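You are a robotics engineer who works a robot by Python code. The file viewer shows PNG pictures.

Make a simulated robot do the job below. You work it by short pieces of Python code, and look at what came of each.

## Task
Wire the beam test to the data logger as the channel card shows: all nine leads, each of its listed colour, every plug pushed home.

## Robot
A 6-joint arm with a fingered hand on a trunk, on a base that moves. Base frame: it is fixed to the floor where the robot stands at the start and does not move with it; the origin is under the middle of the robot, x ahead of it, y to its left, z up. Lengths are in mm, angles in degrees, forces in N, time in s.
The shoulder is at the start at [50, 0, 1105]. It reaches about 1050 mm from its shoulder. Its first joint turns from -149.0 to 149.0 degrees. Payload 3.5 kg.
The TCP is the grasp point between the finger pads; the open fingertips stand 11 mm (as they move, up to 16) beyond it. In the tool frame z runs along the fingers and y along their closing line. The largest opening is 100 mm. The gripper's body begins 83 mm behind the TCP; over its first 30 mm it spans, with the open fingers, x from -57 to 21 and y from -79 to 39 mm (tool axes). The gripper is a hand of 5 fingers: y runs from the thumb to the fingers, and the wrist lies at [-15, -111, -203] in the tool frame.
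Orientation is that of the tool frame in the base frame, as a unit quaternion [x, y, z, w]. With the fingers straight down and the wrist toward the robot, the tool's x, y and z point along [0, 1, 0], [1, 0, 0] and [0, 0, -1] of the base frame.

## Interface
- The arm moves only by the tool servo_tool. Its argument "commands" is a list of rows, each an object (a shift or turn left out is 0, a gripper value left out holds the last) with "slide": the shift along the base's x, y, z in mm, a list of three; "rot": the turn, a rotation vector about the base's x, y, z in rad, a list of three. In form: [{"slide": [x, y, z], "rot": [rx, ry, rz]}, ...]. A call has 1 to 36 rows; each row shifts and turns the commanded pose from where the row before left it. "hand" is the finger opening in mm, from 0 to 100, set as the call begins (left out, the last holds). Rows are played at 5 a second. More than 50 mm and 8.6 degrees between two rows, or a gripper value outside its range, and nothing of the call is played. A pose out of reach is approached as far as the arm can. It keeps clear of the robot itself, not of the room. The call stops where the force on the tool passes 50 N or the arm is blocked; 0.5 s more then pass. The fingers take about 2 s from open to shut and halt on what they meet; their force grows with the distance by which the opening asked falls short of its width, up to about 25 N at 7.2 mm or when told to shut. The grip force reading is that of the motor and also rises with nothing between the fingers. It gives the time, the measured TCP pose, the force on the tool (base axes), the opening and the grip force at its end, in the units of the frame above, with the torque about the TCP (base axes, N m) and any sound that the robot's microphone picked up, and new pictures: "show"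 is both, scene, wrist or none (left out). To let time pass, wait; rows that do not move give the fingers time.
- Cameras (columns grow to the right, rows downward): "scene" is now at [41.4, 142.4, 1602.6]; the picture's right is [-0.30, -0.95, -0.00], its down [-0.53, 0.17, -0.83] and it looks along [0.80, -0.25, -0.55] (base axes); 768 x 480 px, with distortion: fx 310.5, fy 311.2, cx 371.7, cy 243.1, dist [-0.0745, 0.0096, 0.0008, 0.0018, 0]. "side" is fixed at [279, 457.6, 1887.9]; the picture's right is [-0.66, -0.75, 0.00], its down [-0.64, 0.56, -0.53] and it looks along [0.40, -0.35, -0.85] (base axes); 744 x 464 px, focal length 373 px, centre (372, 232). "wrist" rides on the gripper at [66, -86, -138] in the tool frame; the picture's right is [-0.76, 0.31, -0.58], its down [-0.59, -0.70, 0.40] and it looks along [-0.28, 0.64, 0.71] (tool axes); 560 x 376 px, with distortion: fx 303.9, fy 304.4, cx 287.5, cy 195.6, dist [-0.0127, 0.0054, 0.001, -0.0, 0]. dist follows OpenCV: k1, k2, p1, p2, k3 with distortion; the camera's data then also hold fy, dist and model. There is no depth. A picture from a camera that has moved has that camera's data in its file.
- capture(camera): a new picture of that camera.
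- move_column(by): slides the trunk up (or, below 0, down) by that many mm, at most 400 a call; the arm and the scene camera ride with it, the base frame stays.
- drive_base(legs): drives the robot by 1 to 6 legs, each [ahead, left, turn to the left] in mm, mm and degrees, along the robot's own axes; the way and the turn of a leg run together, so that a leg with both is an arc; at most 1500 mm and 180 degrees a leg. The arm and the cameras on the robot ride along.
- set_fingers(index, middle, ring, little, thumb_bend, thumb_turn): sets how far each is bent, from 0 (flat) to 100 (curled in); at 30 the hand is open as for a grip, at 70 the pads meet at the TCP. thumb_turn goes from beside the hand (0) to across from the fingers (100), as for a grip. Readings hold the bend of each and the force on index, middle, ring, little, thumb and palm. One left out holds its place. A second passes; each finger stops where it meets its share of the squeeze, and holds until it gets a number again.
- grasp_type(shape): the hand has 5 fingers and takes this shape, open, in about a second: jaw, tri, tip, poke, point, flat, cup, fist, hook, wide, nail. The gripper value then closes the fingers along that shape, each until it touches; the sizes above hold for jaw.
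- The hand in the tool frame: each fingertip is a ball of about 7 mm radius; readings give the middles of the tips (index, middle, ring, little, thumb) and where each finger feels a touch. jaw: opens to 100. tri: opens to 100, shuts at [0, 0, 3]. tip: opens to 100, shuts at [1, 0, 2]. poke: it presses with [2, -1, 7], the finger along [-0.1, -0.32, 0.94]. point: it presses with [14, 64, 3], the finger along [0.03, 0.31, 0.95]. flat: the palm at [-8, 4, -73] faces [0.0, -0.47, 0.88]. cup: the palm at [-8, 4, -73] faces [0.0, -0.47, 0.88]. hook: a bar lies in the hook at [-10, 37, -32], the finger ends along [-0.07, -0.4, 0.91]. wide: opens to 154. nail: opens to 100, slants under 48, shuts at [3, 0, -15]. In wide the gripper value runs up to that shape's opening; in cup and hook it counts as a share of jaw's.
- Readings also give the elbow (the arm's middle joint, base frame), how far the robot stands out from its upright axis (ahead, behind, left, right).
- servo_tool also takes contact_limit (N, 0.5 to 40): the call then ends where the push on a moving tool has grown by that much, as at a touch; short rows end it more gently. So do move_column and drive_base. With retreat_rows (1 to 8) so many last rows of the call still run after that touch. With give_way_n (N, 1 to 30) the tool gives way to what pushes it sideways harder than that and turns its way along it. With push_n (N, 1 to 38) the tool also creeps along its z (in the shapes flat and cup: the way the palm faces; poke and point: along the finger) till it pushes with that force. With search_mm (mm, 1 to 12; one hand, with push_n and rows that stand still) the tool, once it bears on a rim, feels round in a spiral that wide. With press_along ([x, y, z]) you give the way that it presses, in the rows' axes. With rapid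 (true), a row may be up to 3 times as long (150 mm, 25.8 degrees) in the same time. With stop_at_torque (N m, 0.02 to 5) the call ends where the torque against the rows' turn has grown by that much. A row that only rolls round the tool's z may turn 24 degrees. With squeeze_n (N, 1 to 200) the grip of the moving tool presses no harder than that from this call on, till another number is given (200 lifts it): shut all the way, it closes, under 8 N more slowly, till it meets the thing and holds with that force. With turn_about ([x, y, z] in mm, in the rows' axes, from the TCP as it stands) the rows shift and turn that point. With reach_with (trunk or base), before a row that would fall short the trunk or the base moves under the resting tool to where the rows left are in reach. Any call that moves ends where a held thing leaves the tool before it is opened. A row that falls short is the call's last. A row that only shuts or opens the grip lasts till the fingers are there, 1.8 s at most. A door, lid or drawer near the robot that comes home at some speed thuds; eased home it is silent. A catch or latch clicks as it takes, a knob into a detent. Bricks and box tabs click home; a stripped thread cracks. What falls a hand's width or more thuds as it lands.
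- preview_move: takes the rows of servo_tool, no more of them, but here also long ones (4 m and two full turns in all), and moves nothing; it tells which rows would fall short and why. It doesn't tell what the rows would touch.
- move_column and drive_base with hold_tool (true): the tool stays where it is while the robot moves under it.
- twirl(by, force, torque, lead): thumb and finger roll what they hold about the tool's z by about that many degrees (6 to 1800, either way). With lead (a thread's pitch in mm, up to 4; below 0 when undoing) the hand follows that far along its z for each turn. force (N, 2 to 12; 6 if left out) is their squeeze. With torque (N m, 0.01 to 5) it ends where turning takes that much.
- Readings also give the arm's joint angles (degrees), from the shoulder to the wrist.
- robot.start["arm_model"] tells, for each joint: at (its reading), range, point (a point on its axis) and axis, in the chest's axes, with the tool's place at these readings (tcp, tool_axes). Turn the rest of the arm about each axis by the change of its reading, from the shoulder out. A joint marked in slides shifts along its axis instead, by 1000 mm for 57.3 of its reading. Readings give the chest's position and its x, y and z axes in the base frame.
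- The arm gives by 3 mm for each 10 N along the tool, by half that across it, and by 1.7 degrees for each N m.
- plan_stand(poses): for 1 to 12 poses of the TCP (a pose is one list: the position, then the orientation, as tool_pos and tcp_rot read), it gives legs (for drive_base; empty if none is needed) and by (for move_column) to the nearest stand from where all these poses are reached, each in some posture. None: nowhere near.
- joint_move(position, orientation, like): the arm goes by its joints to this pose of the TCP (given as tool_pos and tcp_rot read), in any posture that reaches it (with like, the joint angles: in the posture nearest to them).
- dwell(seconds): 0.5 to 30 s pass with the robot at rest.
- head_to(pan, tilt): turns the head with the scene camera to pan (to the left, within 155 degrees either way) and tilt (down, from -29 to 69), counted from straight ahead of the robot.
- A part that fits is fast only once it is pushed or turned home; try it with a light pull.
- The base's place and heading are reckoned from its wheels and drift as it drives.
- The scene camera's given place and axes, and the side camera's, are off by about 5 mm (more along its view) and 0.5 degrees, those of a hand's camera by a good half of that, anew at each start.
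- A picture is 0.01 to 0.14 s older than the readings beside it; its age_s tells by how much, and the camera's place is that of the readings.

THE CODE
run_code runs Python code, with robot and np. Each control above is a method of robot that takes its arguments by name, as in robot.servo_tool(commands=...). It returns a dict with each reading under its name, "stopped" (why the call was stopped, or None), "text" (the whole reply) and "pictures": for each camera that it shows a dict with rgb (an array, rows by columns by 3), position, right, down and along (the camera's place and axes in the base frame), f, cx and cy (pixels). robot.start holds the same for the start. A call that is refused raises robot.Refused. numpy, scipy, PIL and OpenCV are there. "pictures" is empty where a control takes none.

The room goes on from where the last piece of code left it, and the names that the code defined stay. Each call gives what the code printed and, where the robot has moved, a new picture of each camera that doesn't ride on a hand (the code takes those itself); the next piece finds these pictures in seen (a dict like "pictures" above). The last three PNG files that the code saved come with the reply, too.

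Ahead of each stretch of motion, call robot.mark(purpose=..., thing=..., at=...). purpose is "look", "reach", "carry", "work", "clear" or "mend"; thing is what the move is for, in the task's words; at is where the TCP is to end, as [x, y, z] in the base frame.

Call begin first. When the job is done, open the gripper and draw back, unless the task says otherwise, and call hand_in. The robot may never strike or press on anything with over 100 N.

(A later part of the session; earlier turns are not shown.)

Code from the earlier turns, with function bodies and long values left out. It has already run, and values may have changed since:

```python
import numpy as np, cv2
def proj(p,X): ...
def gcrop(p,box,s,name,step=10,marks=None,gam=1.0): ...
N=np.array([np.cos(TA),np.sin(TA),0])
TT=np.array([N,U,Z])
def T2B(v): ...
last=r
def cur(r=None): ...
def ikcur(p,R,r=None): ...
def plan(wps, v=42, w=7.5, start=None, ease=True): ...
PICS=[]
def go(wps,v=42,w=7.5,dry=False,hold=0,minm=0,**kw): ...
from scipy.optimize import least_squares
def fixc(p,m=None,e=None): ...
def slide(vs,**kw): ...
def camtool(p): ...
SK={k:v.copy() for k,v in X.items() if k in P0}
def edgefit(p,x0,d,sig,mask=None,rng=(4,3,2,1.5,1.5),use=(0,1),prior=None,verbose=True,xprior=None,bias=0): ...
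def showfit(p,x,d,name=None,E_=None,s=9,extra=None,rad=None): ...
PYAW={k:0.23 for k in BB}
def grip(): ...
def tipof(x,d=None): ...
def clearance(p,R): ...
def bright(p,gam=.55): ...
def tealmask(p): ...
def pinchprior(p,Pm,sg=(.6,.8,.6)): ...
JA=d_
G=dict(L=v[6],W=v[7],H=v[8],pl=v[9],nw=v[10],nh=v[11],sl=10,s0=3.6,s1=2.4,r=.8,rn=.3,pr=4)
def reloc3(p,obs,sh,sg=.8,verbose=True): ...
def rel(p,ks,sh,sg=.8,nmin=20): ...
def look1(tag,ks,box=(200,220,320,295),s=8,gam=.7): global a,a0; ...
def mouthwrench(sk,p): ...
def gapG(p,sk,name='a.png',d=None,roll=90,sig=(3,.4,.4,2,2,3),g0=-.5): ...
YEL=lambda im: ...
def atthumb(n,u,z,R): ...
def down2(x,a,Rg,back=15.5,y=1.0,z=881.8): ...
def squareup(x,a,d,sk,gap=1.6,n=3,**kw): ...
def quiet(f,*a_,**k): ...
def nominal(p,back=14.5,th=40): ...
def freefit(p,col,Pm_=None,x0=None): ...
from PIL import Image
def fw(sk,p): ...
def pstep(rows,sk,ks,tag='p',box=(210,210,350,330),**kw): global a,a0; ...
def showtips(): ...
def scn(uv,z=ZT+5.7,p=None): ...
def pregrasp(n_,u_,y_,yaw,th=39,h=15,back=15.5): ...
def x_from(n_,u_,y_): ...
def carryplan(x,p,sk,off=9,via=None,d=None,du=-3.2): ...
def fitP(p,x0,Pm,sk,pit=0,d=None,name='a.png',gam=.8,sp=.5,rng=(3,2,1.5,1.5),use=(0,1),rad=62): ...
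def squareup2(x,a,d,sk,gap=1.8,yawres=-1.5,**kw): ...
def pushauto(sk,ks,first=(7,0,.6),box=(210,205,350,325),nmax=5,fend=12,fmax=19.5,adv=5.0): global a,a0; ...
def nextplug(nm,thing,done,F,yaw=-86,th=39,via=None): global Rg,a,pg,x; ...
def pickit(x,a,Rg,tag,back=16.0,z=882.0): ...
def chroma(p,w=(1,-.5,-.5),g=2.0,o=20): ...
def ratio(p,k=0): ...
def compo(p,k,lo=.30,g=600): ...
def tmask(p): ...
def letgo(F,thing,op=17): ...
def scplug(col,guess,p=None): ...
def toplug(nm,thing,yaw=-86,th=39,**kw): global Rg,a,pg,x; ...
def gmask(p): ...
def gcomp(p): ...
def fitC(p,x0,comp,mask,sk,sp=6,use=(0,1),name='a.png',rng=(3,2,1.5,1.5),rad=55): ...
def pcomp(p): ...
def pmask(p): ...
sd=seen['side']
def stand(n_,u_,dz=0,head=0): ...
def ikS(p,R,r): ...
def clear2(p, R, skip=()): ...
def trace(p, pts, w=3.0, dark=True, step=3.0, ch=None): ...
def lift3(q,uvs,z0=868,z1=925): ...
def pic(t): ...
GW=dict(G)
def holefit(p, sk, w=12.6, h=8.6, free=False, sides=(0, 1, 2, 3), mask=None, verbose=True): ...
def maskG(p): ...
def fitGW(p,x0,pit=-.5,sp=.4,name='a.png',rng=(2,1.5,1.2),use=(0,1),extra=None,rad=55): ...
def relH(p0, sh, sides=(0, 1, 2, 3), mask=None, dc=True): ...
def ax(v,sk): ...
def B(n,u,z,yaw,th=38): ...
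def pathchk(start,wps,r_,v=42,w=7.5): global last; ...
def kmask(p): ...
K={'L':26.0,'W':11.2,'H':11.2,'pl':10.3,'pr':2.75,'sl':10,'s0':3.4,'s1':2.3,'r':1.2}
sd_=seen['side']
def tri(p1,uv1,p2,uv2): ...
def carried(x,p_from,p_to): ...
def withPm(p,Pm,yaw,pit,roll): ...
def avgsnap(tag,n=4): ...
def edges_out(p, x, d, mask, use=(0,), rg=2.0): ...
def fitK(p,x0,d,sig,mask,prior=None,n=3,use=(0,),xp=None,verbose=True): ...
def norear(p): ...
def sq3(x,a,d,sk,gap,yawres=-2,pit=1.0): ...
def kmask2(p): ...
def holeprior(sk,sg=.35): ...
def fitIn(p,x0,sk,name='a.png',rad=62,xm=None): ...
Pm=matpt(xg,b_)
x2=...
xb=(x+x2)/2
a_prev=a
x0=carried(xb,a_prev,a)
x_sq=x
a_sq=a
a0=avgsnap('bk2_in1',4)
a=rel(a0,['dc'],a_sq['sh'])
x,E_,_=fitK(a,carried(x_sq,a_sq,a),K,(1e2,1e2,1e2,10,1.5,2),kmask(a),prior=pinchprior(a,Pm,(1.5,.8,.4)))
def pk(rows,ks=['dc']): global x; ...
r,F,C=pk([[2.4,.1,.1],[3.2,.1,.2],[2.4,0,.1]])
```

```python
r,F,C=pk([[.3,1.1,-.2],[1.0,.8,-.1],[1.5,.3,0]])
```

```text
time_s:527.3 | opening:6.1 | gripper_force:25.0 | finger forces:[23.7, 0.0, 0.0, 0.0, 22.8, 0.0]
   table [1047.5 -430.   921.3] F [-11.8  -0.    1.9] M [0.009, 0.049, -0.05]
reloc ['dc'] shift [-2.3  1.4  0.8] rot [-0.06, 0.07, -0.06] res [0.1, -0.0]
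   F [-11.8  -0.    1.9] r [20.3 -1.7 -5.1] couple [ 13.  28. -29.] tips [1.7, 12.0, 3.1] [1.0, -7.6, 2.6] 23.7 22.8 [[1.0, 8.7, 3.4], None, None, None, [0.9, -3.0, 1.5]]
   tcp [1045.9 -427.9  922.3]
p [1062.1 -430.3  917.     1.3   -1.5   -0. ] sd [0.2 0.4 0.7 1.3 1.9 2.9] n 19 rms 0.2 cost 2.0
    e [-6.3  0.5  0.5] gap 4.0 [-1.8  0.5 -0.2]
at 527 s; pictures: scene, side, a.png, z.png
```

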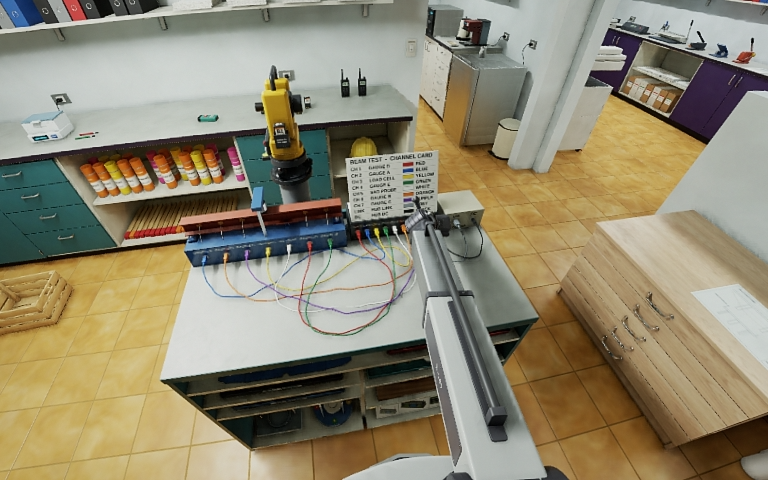

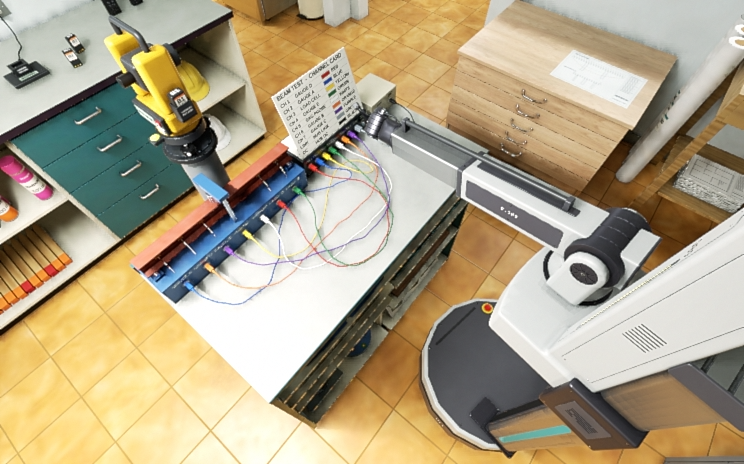

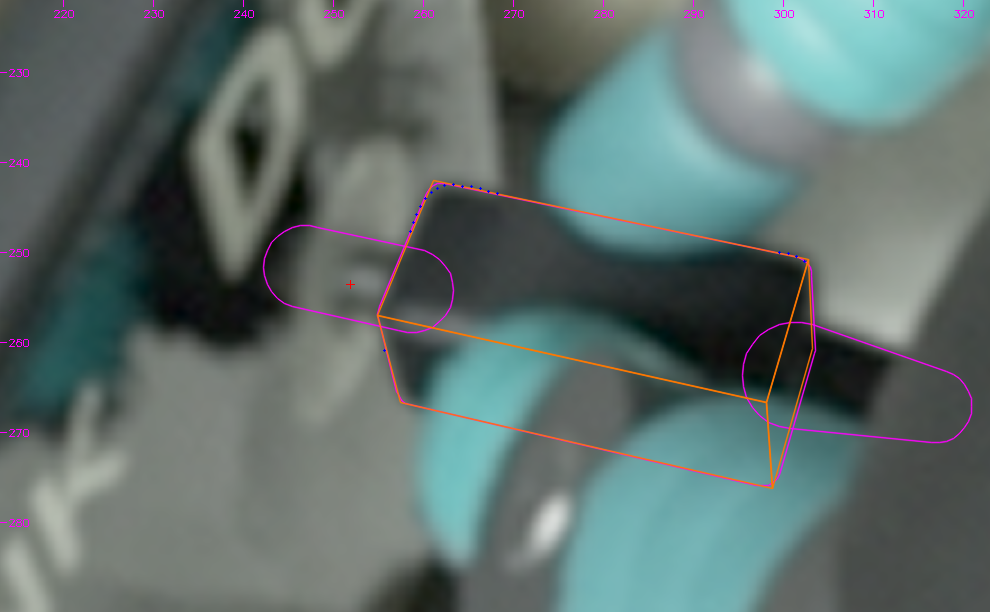

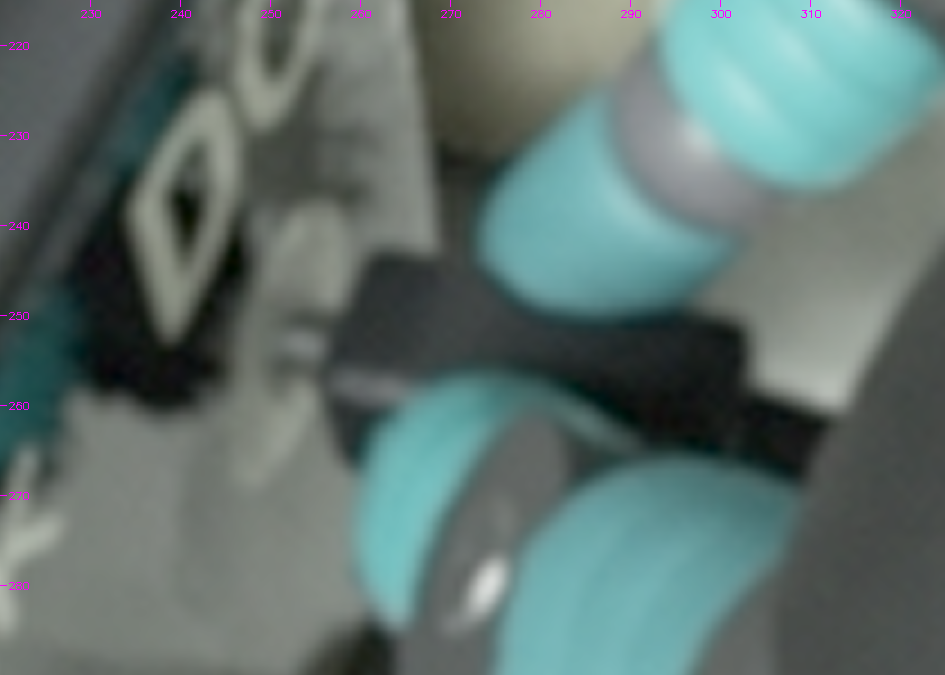

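```python
r,F,C=pk([[1.0,.6,0],[1.6,.4,.1],[1.4,.1,0]]);print(r.get('heard'))
```

```text
time_s:528.1 | opening:6.2 | gripper_force:25.2 | finger forces:[24.9, 0.1, 0.0, 0.0, 21.3, 0.0] | heard:snap
   table [1051.4 -429.3  921.2] F [-12.9  -2.5   1.1] M [-0.014, 0.033, -0.08]
reloc ['dc'] shift [-1.9  1.6  0.8] rot [0.01, -0.01, 0.01] res [-0.0, 0.0]
   F [-12.9  -2.5   1.1] r [16.8 -3.1 -5.4] couple [  3. -17.   2.] tips [1.7, 12.0, 3.1] [2.9, -8.1, 2.7] 24.9 21.3 [[1.1, 8.7, 2.8], None, None, None, [1.4, -3.4, 1.7]]
   tcp [1049.4 -426.5  922.5]
p [1065.1 -429.8  916.9   -1.2   -2.2    0.3] sd [0.3 0.5 0.7 1.3 2.  3. ] n 19 rms 0.18 cost 2.9
    e [-9.3  0.5  0.7] gap 1.0 [-3.2  1.  -0.4]
snap
at 528 s; pictures: scene, side, a.png, z.png
```

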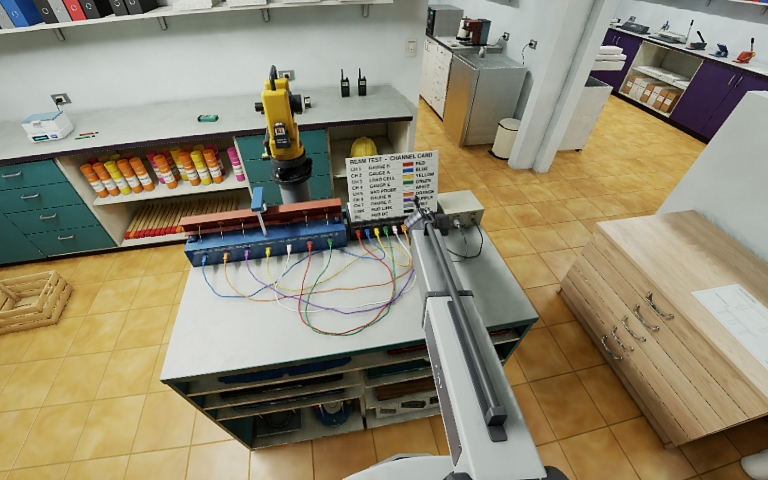

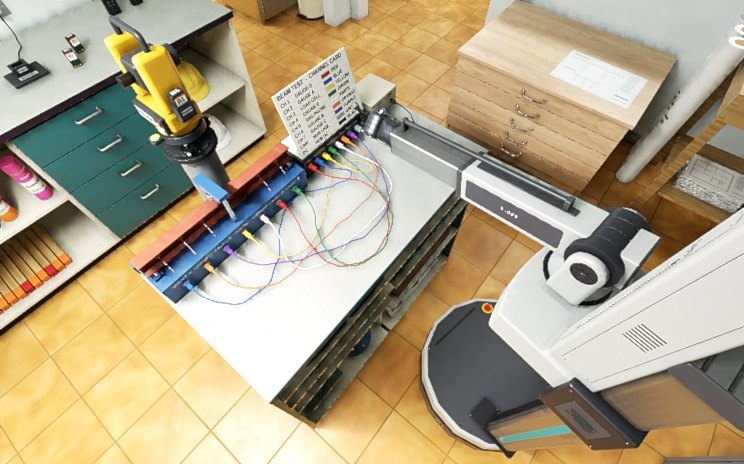

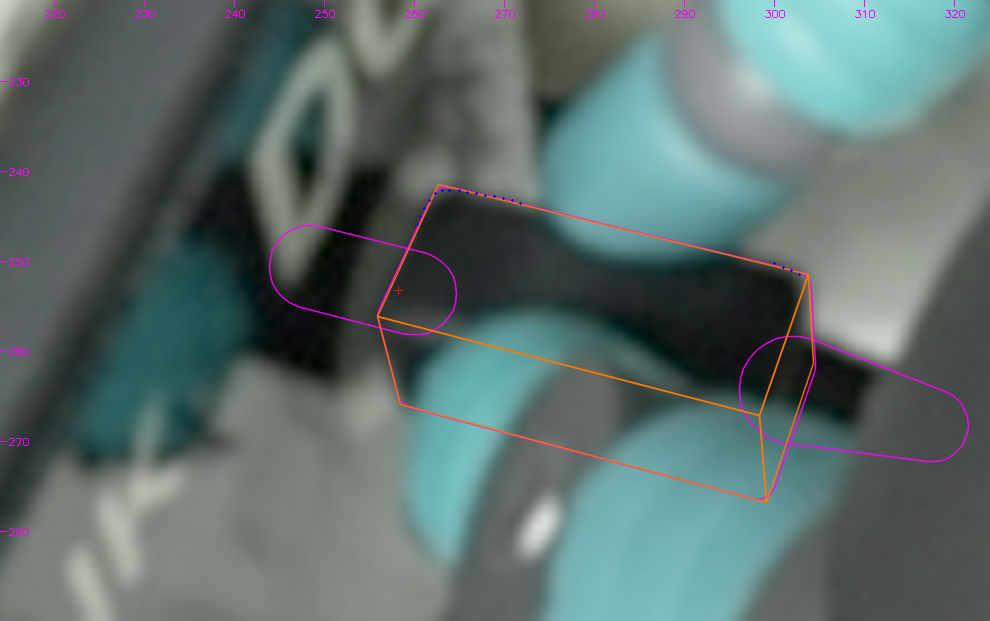

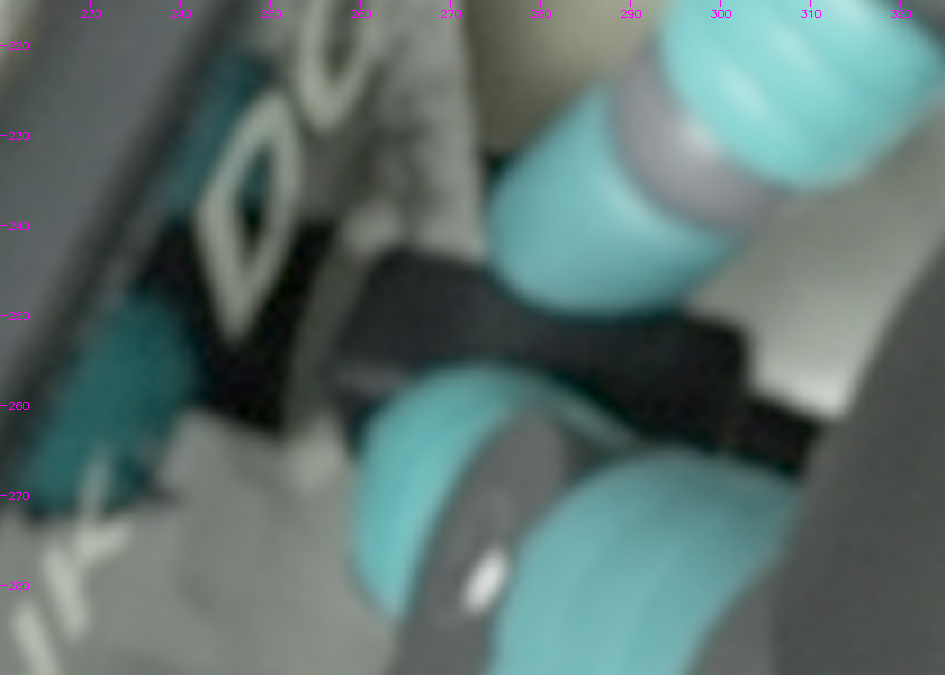

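```python
robot.mark(purpose='clear',thing='black lead, plug in logger DC',at=[float(v) for v in cur()[0]+T2B([-22,-2,22])])
b=6.5
r=slide([[-b*.6,-.8,0],[-b*.4,-1.4,0],[0,0,0],[0,0,0],[-2,0,4],[-6,0,9],[-8,0,9]],hand=17)
a0=avgsnap('bk2_after',5);a=rel(a0,[],[-1.3,2.2,.7])
Image.fromarray(bright(a,.7)['rgb']).resize((1120,752),Image.BICUBIC).save('w.png')
gcrop(bright(a,.6),(130,220,330,376),5.5,'a.png',marks=proj(fixc(a),[SK[k] for k in SK]))
```

```text
time_s:529.9 | opening:17.4 | gripper_force:0.0 | finger forces:[0.1, 0.1, 0.1, 0.0, 0.0, 0.1]
   table [1032.5 -427.2  941. ] F [ 0.3 -0.1  0.2] M [-0.038, 0.017, -0.01]
at 530 s; pictures: scene, side, w.png, a.png
```

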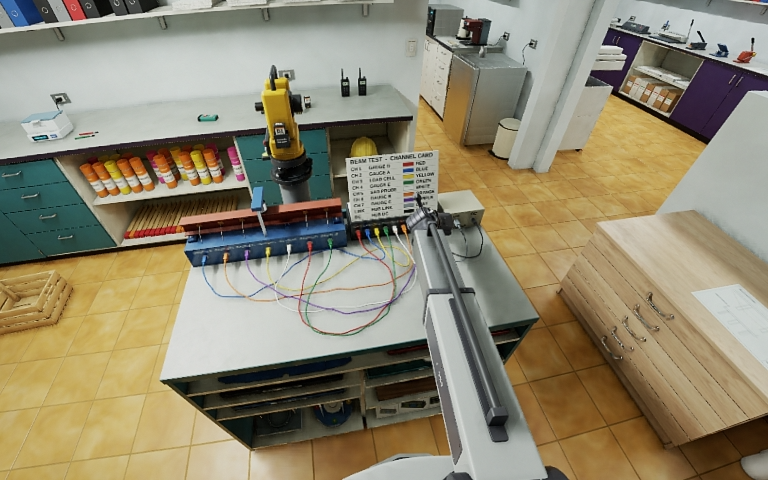

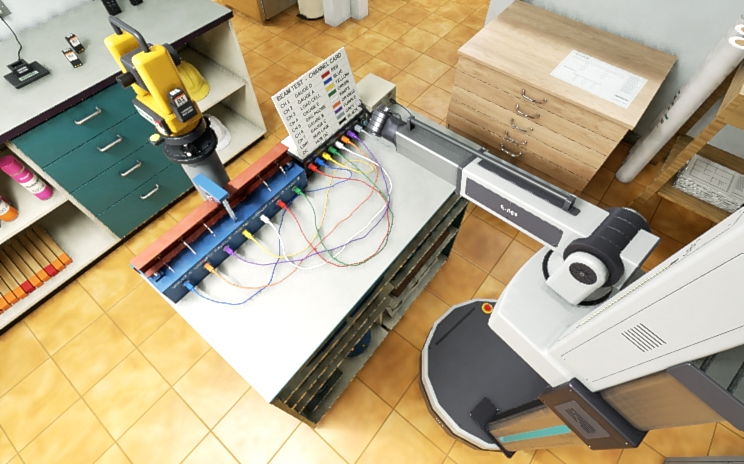

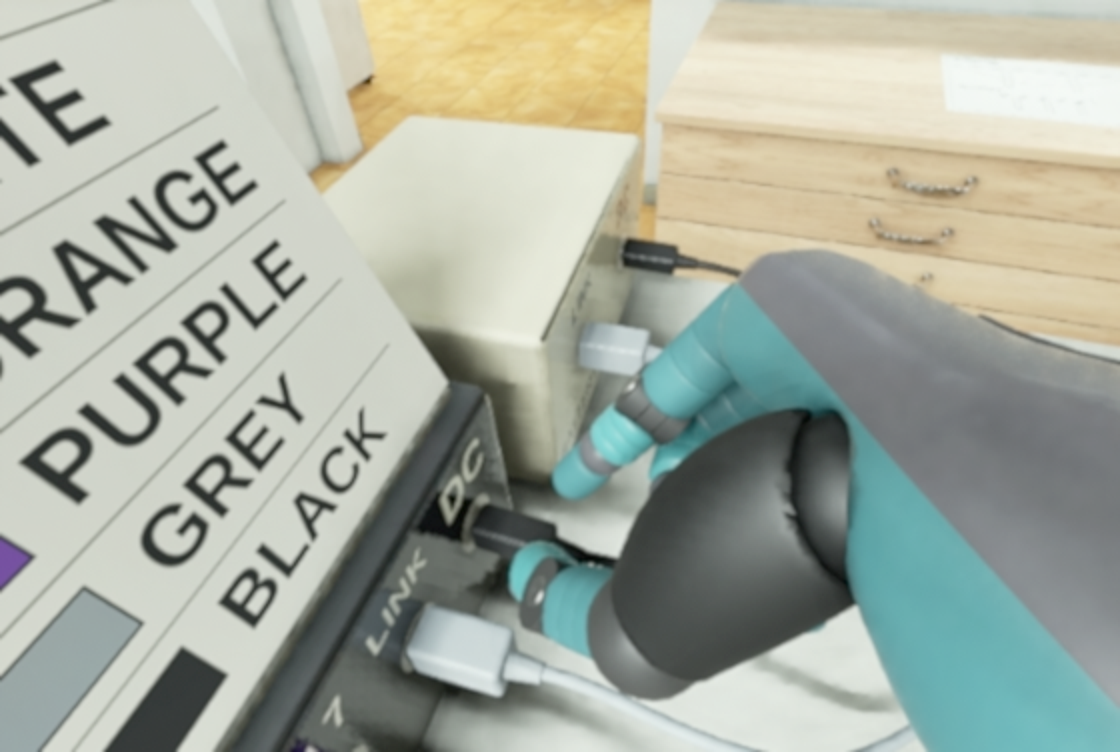

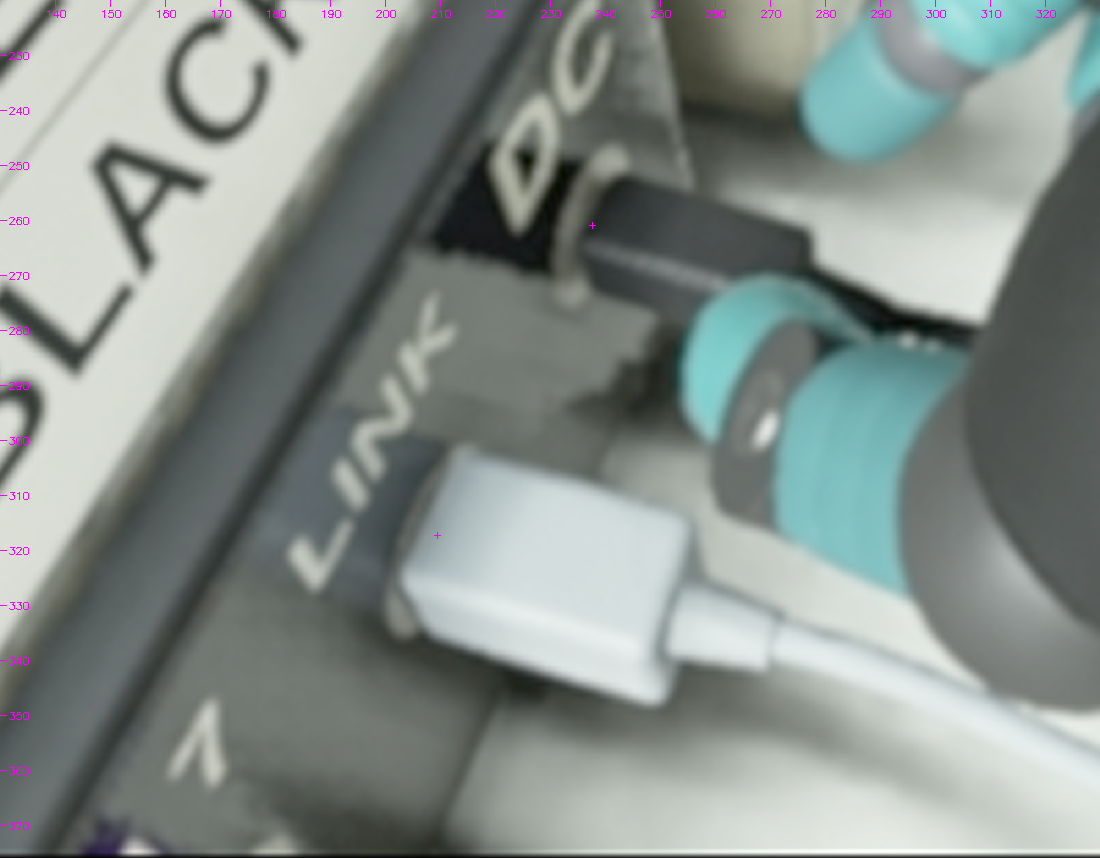

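```python
a=reloc3(a0,{'dc':np.array([237.7,261.2])},[-1.3,2.2,.7],.8)
x0=np.r_[TT@SK['link']+[-.5,0,0],PYAW['link'],0,90];x,E_=edgefit(bright(a,.7),x0,G,(3,1,.3,2,2,4),rng=(3,2,1.5),mask=kmask(a)*0,use=(0,));print('link gap',(TT@SK['link'])[0]-x[0])
x0=np.r_[TT@SK['hlink']+[-.5,0,0],PYAW['hlink'],0,0];x,E_=edgefit(bright(a,.7),x0,GW,(3,1,.3,2,2,4),rng=(3,2,1.5),mask=tealmask(a),use=(0,));print('hlink gap',(TT@SK['hlink'])[0]-x[0])
x0=np.r_[TT@SK['hdc']+[-.5,0,0],PYAW['hdc'],0,-18];x,E_,_=fitK(a,x0,K,(3,1,.3,2,2,4),tealmask(a));print('hdc gap',(TT@SK['hdc'])[0]-x[0])
x0=np.r_[TT@SK['dc']+[-.5,0,0],PYAW['dc'],0,0];x,E_,_=fitK(a,x0,K,(3,1,.3,2,2,4),kmask(a));print('dc gap',(TT@SK['dc'])[0]-x[0])
def viewfrom(p,R):
    tp,tR=camtool(a);q=dict(fixc(a));D=R@tR.T
    q['position']=p+D@(np.array(q['position'])-tp)
    for k in('right','down','along'): q[k]=D@np.array(q[k])
    return q
order=['b1','b2','b3','b4','b5','b6','b7','ch1','ch4','ch7','dc','hdc']
for c in [(850,-200,1080,45,40),(830,-100,1120,65,40),(800,-150,1100,70,50),(860,-100,1100,60,50),(820,-200,1100,70,45)]:
    p_,R_=B(*c);print(c,ikS(p_,R_,last),[tuple(v) for v in np.round(proj(viewfrom(p_,R_),[SK[k] for k in order])).astype(int).tolist()])
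```

```text
reloc ['dc'] shift [-1.3  2.1  0.8] rot [-0.01, -0.0, -0.0] res [-0.0, -0.0]
bk2_after fit [1065.5 -390.6  917.2    0.9   -0.3   96.5] sd [0.1 0.1 0.3 0.4 1.2 0.7] n 73 med|e| 0.17 mean -0.07
link gap 1.031343999420642
bk2_after fit [1058.3 -521.8  917.3    1.4   -1.1   -1. ] sd [0.2 0.3 0.3 1.5 1.4 3.8] n 46 med|e| 0.28 mean -0.21
hlink gap -1.0530641474531421
bk2_after [1058.9 -592.   917.     0.9    1.7  -26.3] sd [0.2 0.4 0.3 1.5 1.1 1.7] n 63 rms 0.16 cost 7.2
hdc gap 0.747871212370228
bk2_after [1065.2 -429.4  917.1   -2.2   -1.     1.6] sd [0.2 0.2 0.3 0.8 1.3 1.6] n 62 rms 0.14 cost 2.5
dc gap 0.9582848746731543
(850, -200, 1080, 45, 40) m-9 L453 q[-9,93,-3,-40,58] [(-605, 543), (-376, 452), (-231, 395), (-124, 352), (-37, 317), (38, 287), (104, 261), (183, 214), (253, 188), (315, 166), (357, 150), (436, 123)]
(830, -100, 1120, 65, 40) m-8 L455 q[-14,98,13,-47,38] [(-59, 250), (-7, 243), (44, 237), (93, 231), (142, 225), (191, 219), (238, 213), (303, 193), (366, 186), (427, 179), (473, 174), (569, 166)]
(800, -150, 1100, 70, 50) m-19 L424 q[-3,92,42,-46,13] [(8, 245), (44, 239), (80, 233), (118, 226), (157, 219), (198, 212), (241, 205), (304, 183), (368, 172), (435, 161), (489, 152), (613, 134)]
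(860, -100, 1100, 60, 50) m-6 L463 q[-13,92,20,-35,40] [(-43, 327), (6, 313), (55, 298), (103, 283), (152, 269), (201, 254), (249, 239), (315, 206), (381, 187), (448, 168), (498, 153), (606, 125)]
(820, -200, 1100, 70, 45) m-8 L456 q[2,93,39,-51,10] [(-59, 239), (-18, 234), (23, 229), (65, 225), (107, 220), (151, 215), (196, 210), (263, 191), (328, 184), (395, 177), (447, 171), (562, 162)]
at 530 s; pictures: none, as the robot has not moved
```

```python
p_=pic('bk_pre');Image.fromarray(bright(p_,.8)['rgb']).resize((1120,752),Image.BICUBIC).save('a.png')
p_=pic('bk2_pre');Image.fromarray(bright(p_,.8)['rgb']).resize((1120,752),Image.BICUBIC).save('b.png')
```

```text
at 530 s; pictures: a.png, b.png
```

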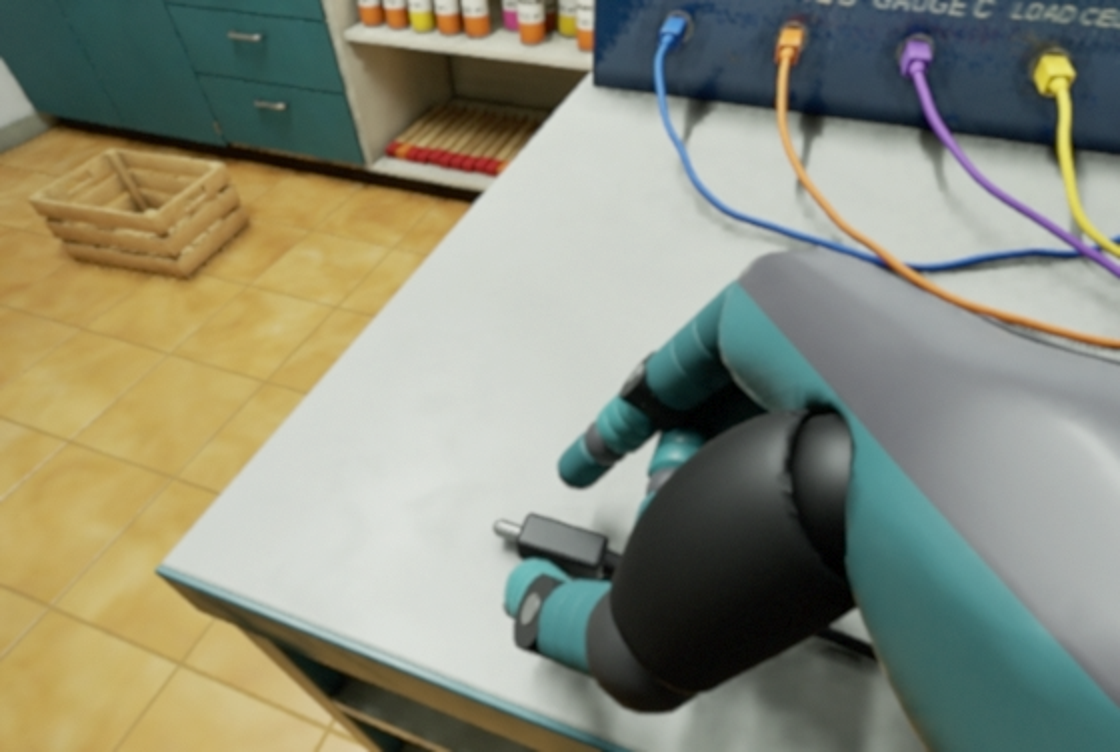

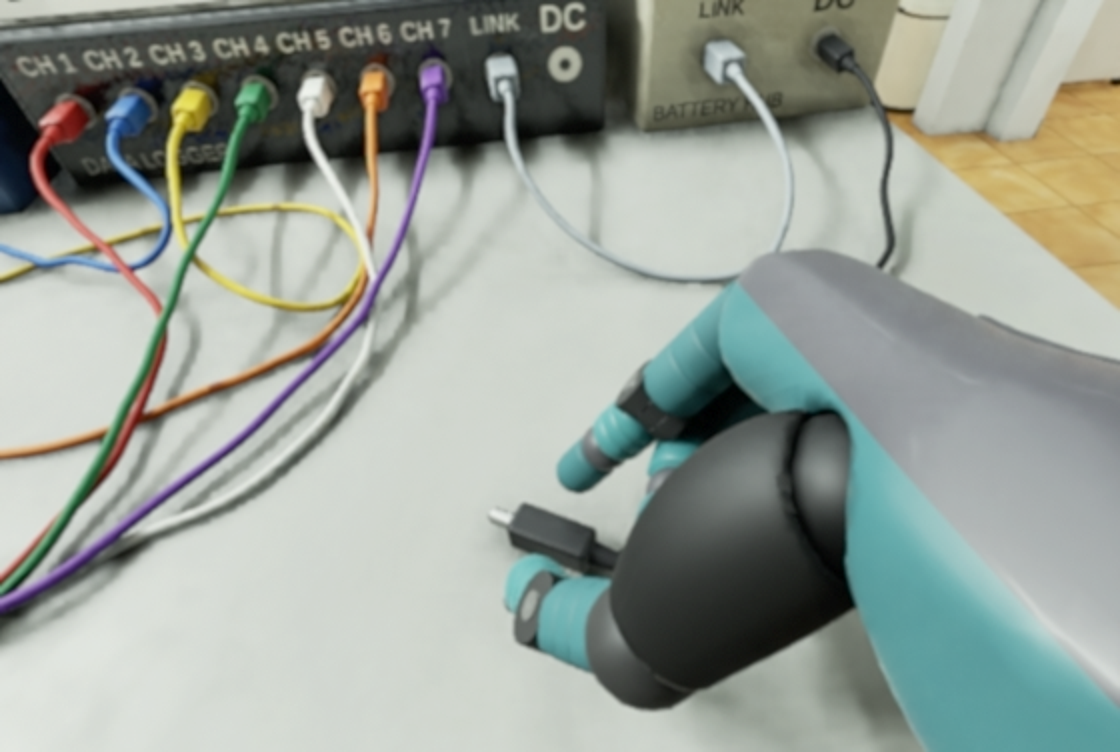

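```python
pe,Re=B(915,-300,1110,10,42)
print([tuple(v) for v in np.round(proj(viewfrom(pe,Re),[SK[k] for k in order])).astype(int).tolist()])
wps=[B(995,-420,990,0,40),(pe,Re)]
out=plan(wps);print([clearance(p,R) for p,R in out],min(ikcur(p,R)[2] for p,R in out))
robot.mark(purpose='clear',thing='hand clear of the wired logger',at=[float(v) for v in pe])
r=go(wps,hand=45);a=avgsnap('final',5)
Image.fromarray(bright(a,.8)['rgb']).resize((1120,752),Image.BICUBIC).save('w.png')
```

```text
[(1241509, -1726659), (30607059485985, -42498231077116), (-706158, 978858), (-12626, 18046), (-1188, 2231), (-252, 937), (-40, 643), (76, 439), (156, 336), (213, 264), (246, 222), (300, 157)]
[(38.6, 'log', 0), (70.8, 'log', 0), (103.4, 'log', 0), (134.2, 'card', 0), (158.4, 'card', 0), (179.5, 'card', 0), (187.9, 'card', 0)] 533.8417309069007
time_s:531.8 | opening:43.6 | gripper_force:0.0 | finger forces:[0.1, 0.1, 0.0, 0.0, 0.0, 0.0]
   table [ 916.  -301.4 1111.2] err [ 1.  -1.4  1.2] [-0.  -0.  -0.2] F [-0.   0.5  0.3]
at 532 s; pictures: scene, side, w.png
```

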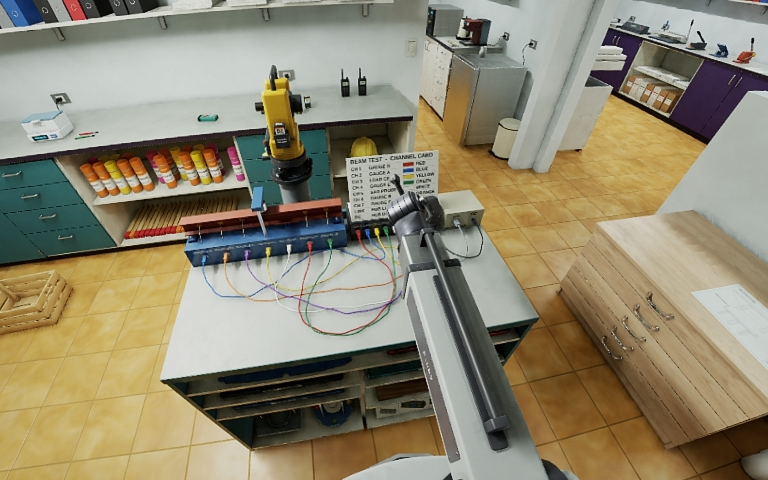

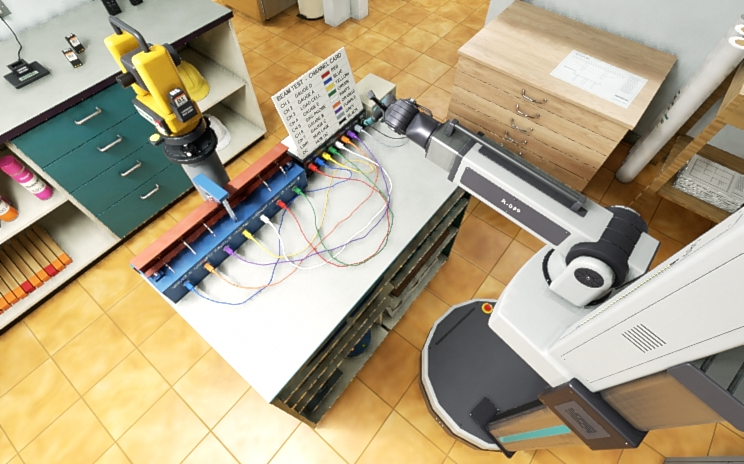

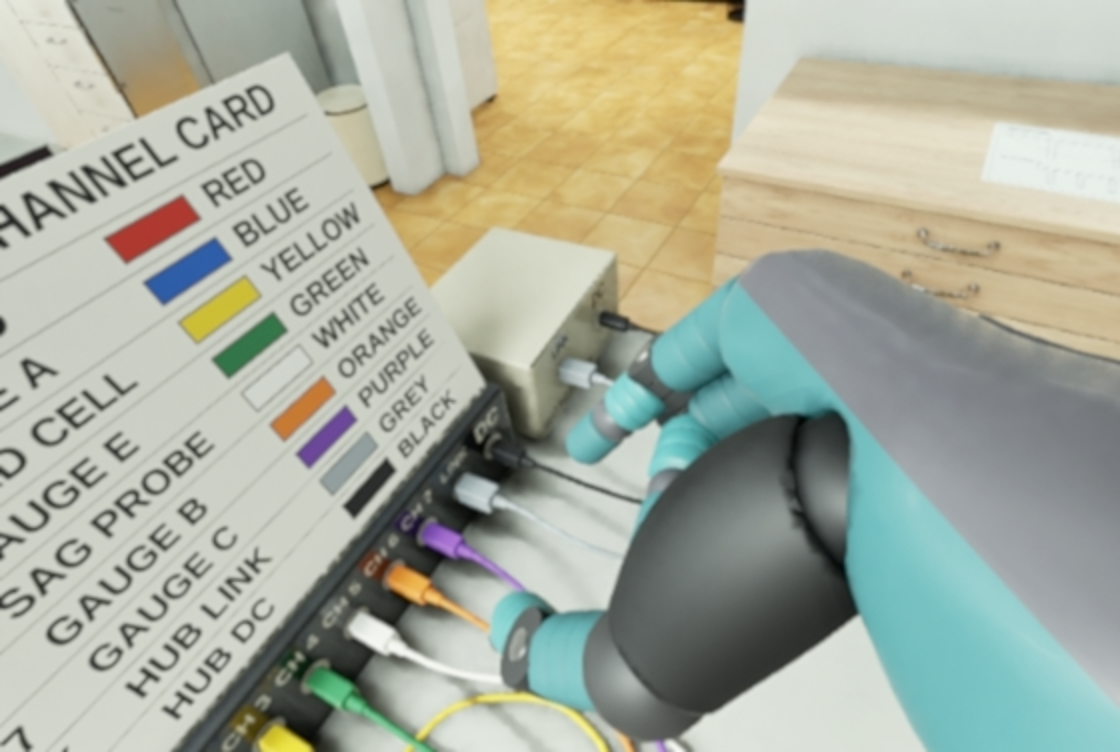

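```python
q=rel(a,[],[-1.3,2.2,.7])
for k,d in (('ch4',JA),('ch5',JA),('ch6',JA),('ch7',JA),('link',G)):
    best=None
    for roll in ((0,25,-25) if d is JA else (95,)):
        x0=np.r_[TT@SK[k]+[-1,0,0],PYAW[k],0,roll]
        x,E_=edgefit(q,x0,d,(4,2,.3,2,1.5,12),rng=(3,2,1.5),mask=tealmask(q)*0,use=(0,),verbose=False)
        print(k,roll,'gap',round((TT@SK[k])[0]-x[0],1),'side',round(x[1]-(TT@SK[k])[1],1),'roll',round(x[5]),end=' | ')
    print()
S2=np.mean([robot.capture(camera='side')['pictures']['side']['rgb'].astype(float) for i in range(5)],0)
p2=robot.capture(camera='side')['pictures']['side'];p2=dict(p2,rgb=S2.astype(np.uint8))
from scipy.ndimage import shift as ndshift
def shiftof(A,B_,uv,r=5):
    u,v=int(round(uv[0])),int(round(uv[1]));A=cv2.GaussianBlur(A.astype(np.float32),(0,0),.7);B_=cv2.GaussianBlur(B_.astype(np.float32),(0,0),.7)
    T=A[v-r:v+r+1,u-r:u+r+1]
    def f(s):
        P=cv2.getRectSubPix(B_,(2*r+1,2*r+1),(u+float(s[0]),v+float(s[1])));return (P*s[2]-T).ravel()
    return least_squares(f,[0.01,0.01,1],diff_step=None,x_scale=[1,1,.1],jac=lambda s:np.array([(f(s+e)-f(s-e))/(2*np.linalg.norm(e)) for e in np.diag([.2,.2,.01])]).T).x[:2]
for k in ['b1','b2','b3','b4','b5','b6','b7','ch1','ch2','ch3']:
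    uv=proj(p2,SK[k]-N*13)[0]+[0,-2]
    print(k,'vs t=335',np.round(shiftof(sd['rgb'],p2['rgb'],uv),2) if k not in('ch1',) else '-','vs t=456',np.round(shiftof(sd_['rgb'],p2['rgb'],uv),2))
print('5 mm out would be',proj(p2,SK['b4']-N*18)[0]-proj(p2,SK['b4']-N*13)[0])
gcrop(p2,(170,120,370,305),5,'a.png',step=0)
P1=np.mean([robot.capture(camera='scene')['pictures']['scene']['rgb'].astype(float) for i in range(5)],0).astype(np.uint8)
gcrop(P1,(180,205,400,290),5,'b.png',step=0)
gcrop(bright(pic('bk2_pre'),.7),(0,10,250,90),5,'c.png',step=0)
```

```text
ch4 0 gap -0.1 side 0.5 roll 6 | ch4 25 gap -0.3 side 0.5 roll 7 | ch4 -25 gap -0.8 side 0.6 roll -16 | 
ch5 0 gap 1.7 side 0.5 roll 10 | ch5 25 gap 1.6 side 0.5 roll 11 | ch5 -25 gap 1.3 side 0.0 roll -31 | 
ch6 0 gap -0.9 side 0.2 roll 10 | ch6 25 gap -1.3 side 0.2 roll 13 | ch6 -25 gap -2.1 side 0.0 roll -42 | 
ch7 0 gap -1.8 side 1.1 roll 1 | ch7 25 gap -1.9 side 1.1 roll 3 | ch7 -25 gap -1.8 side 0.8 roll -42 | 
link 95 gap 1.1 side 0.1 roll 103 | 
b1 vs t=335 [-0.  0.] vs t=456 [0. 0.]
b2 vs t=335 [ 0. -0.] vs t=456 [ 0. -0.]
b3 vs t=335 [-0. -0.] vs t=456 [-0. -0.]
b4 vs t=335 [0. 0.] vs t=456 [ 0. -0.]
b5 vs t=335 [-0. -0.] vs t=456 [-0. -0.]
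b6 vs t=335 [0. 0.] vs t=456 [-0.  0.]
b7 vs t=335 [0. 0.] vs t=456 [0. 0.]
ch1 vs t=335 - vs t=456 [-0.  0.]
ch2 vs t=335 [0.1 0. ] vs t=456 [0.1 0. ]
ch3 vs t=335 [0.1 0. ] vs t=456 [ 0.1 -0. ]
5 mm out would be [1.1 0.9]
at 532 s; pictures: a.png, b.png, c.png
```

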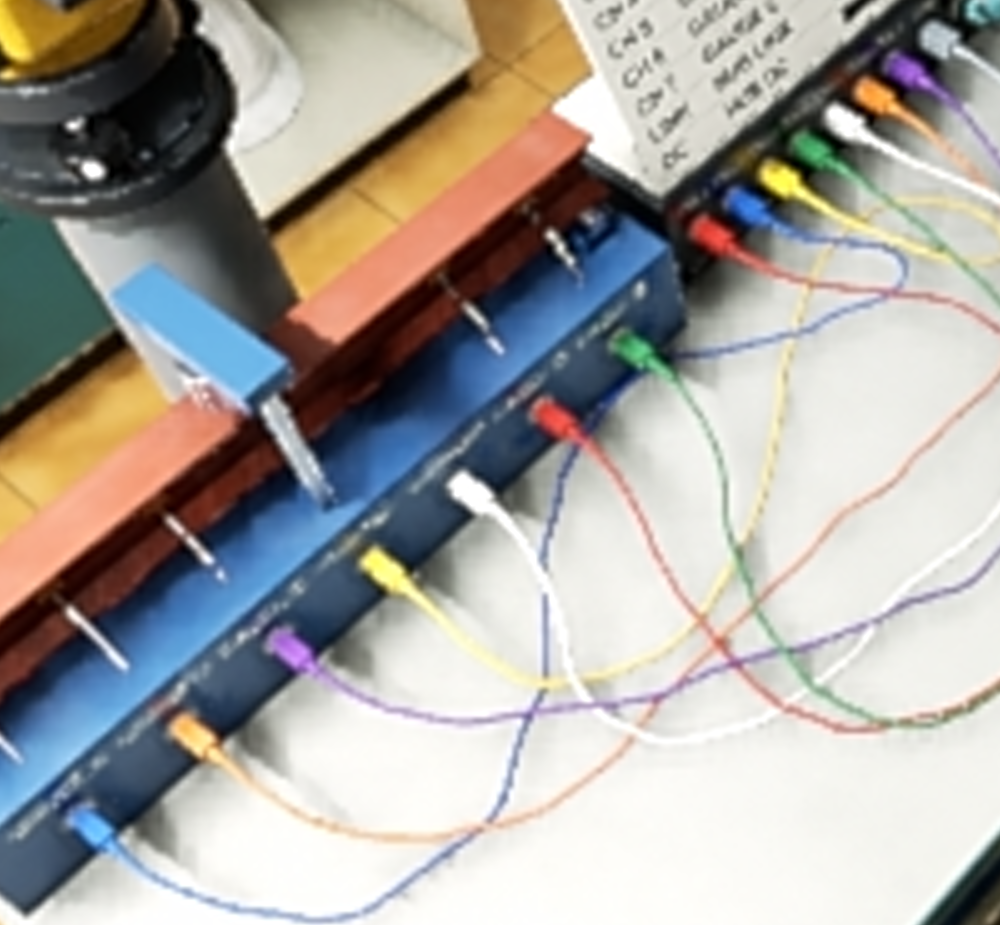

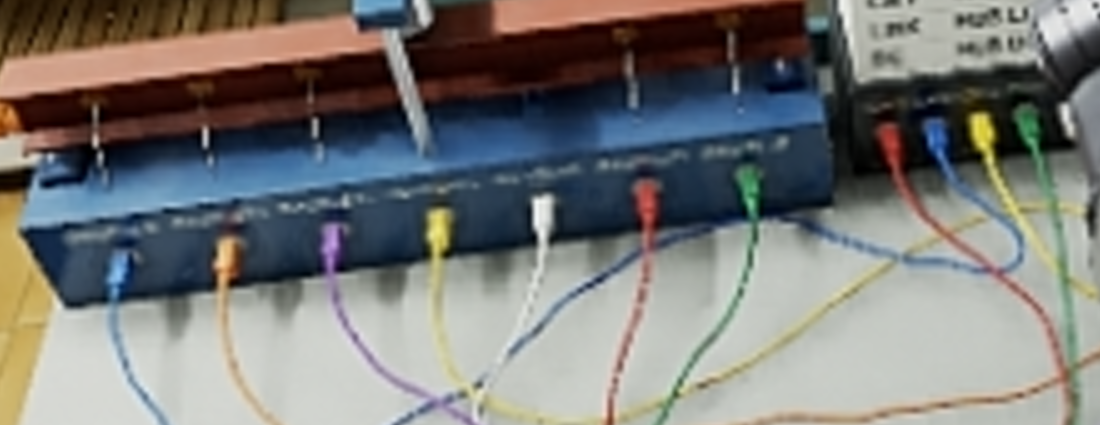

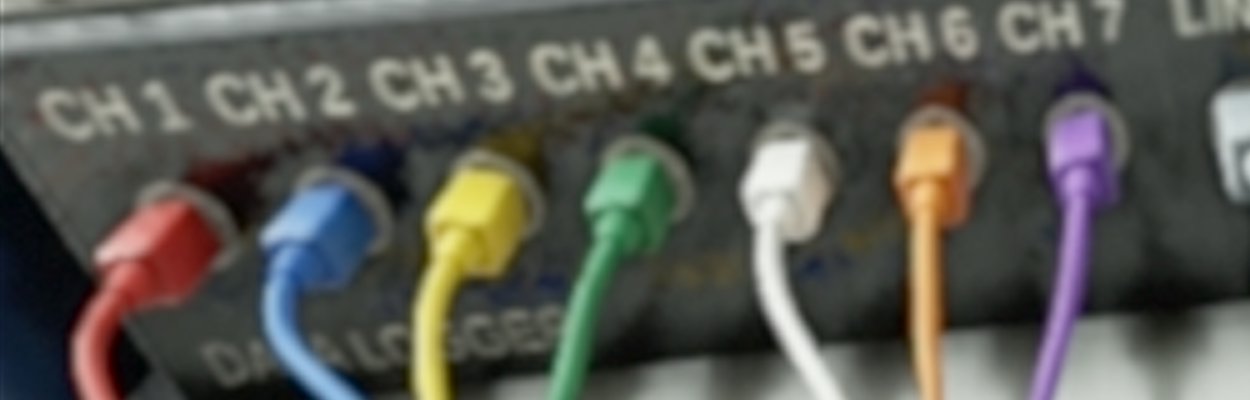

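```python
gcrop(bright(a,.85),(140,235,270,370),7,'a.png',step=0,marks=proj(fixc(q),[SK[k] for k in('ch4','ch5','ch6','ch7')]))
print('ch5 vs t=456',np.round(shiftof(sd_['rgb'],p2['rgb'],proj(p2,SK['ch5']-N*13)[0]+[0,-2],4),2))
c=[p for p in PICS if p.get('r') and 394<p['r'].get('time_s',0)<404];print([(p['tag'],p['r']['time_s']) for p in c])
pp=c[0];gcrop(bright(pp,.85),(200,140,340,280),6,'b.png',step=0,marks=proj(fixc(rel(pp,['ch4'],[-.8,2.8,.7])),[SK[k] for k in('ch4','ch5','ch6')]))
qq=rel(pp,['ch4'],[-.8,2.8,.7]);x,E_=edgefit(qq,np.r_[TT@SK['ch5']+[-1,0,0],PYAW['ch5'],0,0],JA,(4,1,.3,2,1.5,12),rng=(3,2,1.5),mask=tealmask(qq),use=(0,));print('gap',(TT@SK['ch5'])[0]-x[0])
```

```text
ch5 vs t=456 [-0. -0.]
[('gr_1', 395.3), ('gr_2', 396.3), ('gr_3', 397.8), ('p', 398.8), ('p', 399.8), ('p', 400.6), ('gr_done', 402.4)]
reloc ['ch4'] shift [-0.5  2.7  0.9] rot [-0.01, -0.02, 0.0] res [-0.0, -0.0]
reloc ['ch4'] shift [-0.5  2.7  0.9] rot [-0.01, -0.02, 0.0] res [-0.0, -0.0]
gr_1 fit [1067.4 -283.7  917.4   -2.    -2.4    6.2] sd [0.2 0.2 0.3 0.9 1.1 3.7] n 65 med|e| 0.35 mean -0.34
gap 0.23867434924704867
at 532 s; pictures: a.png, b.png
```

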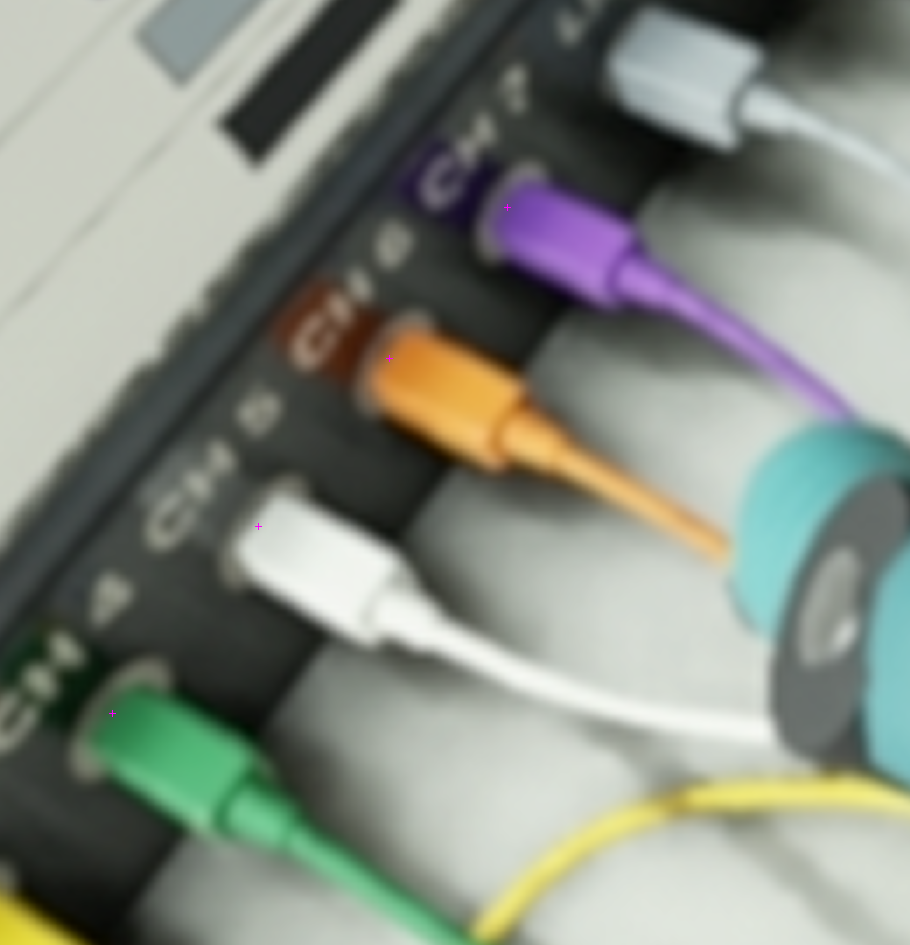

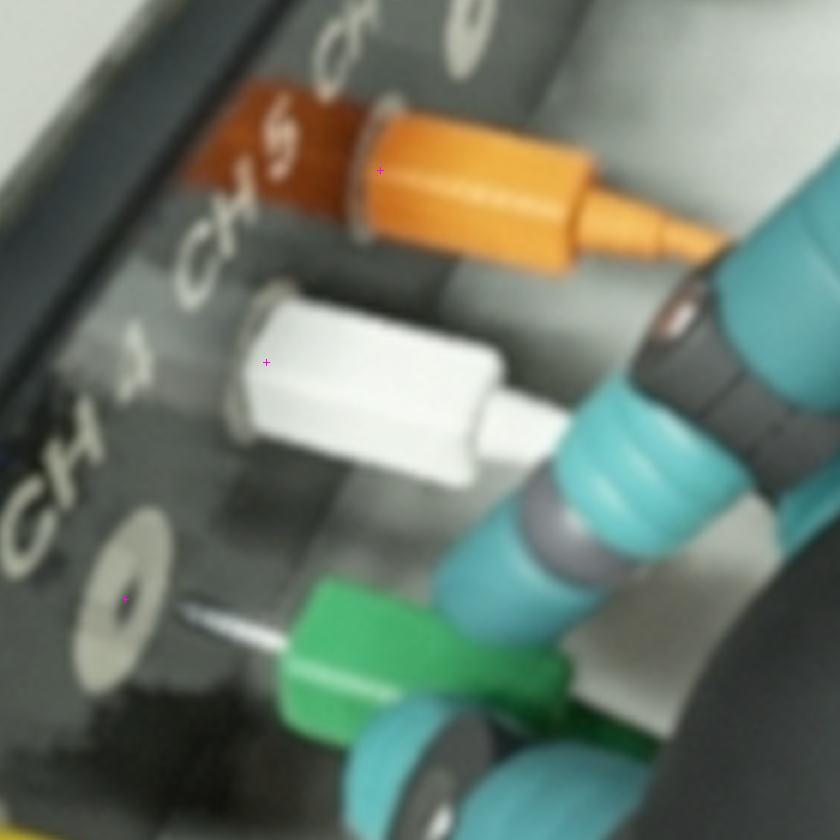

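Request:
hand_in()

```text
Handed in.
```

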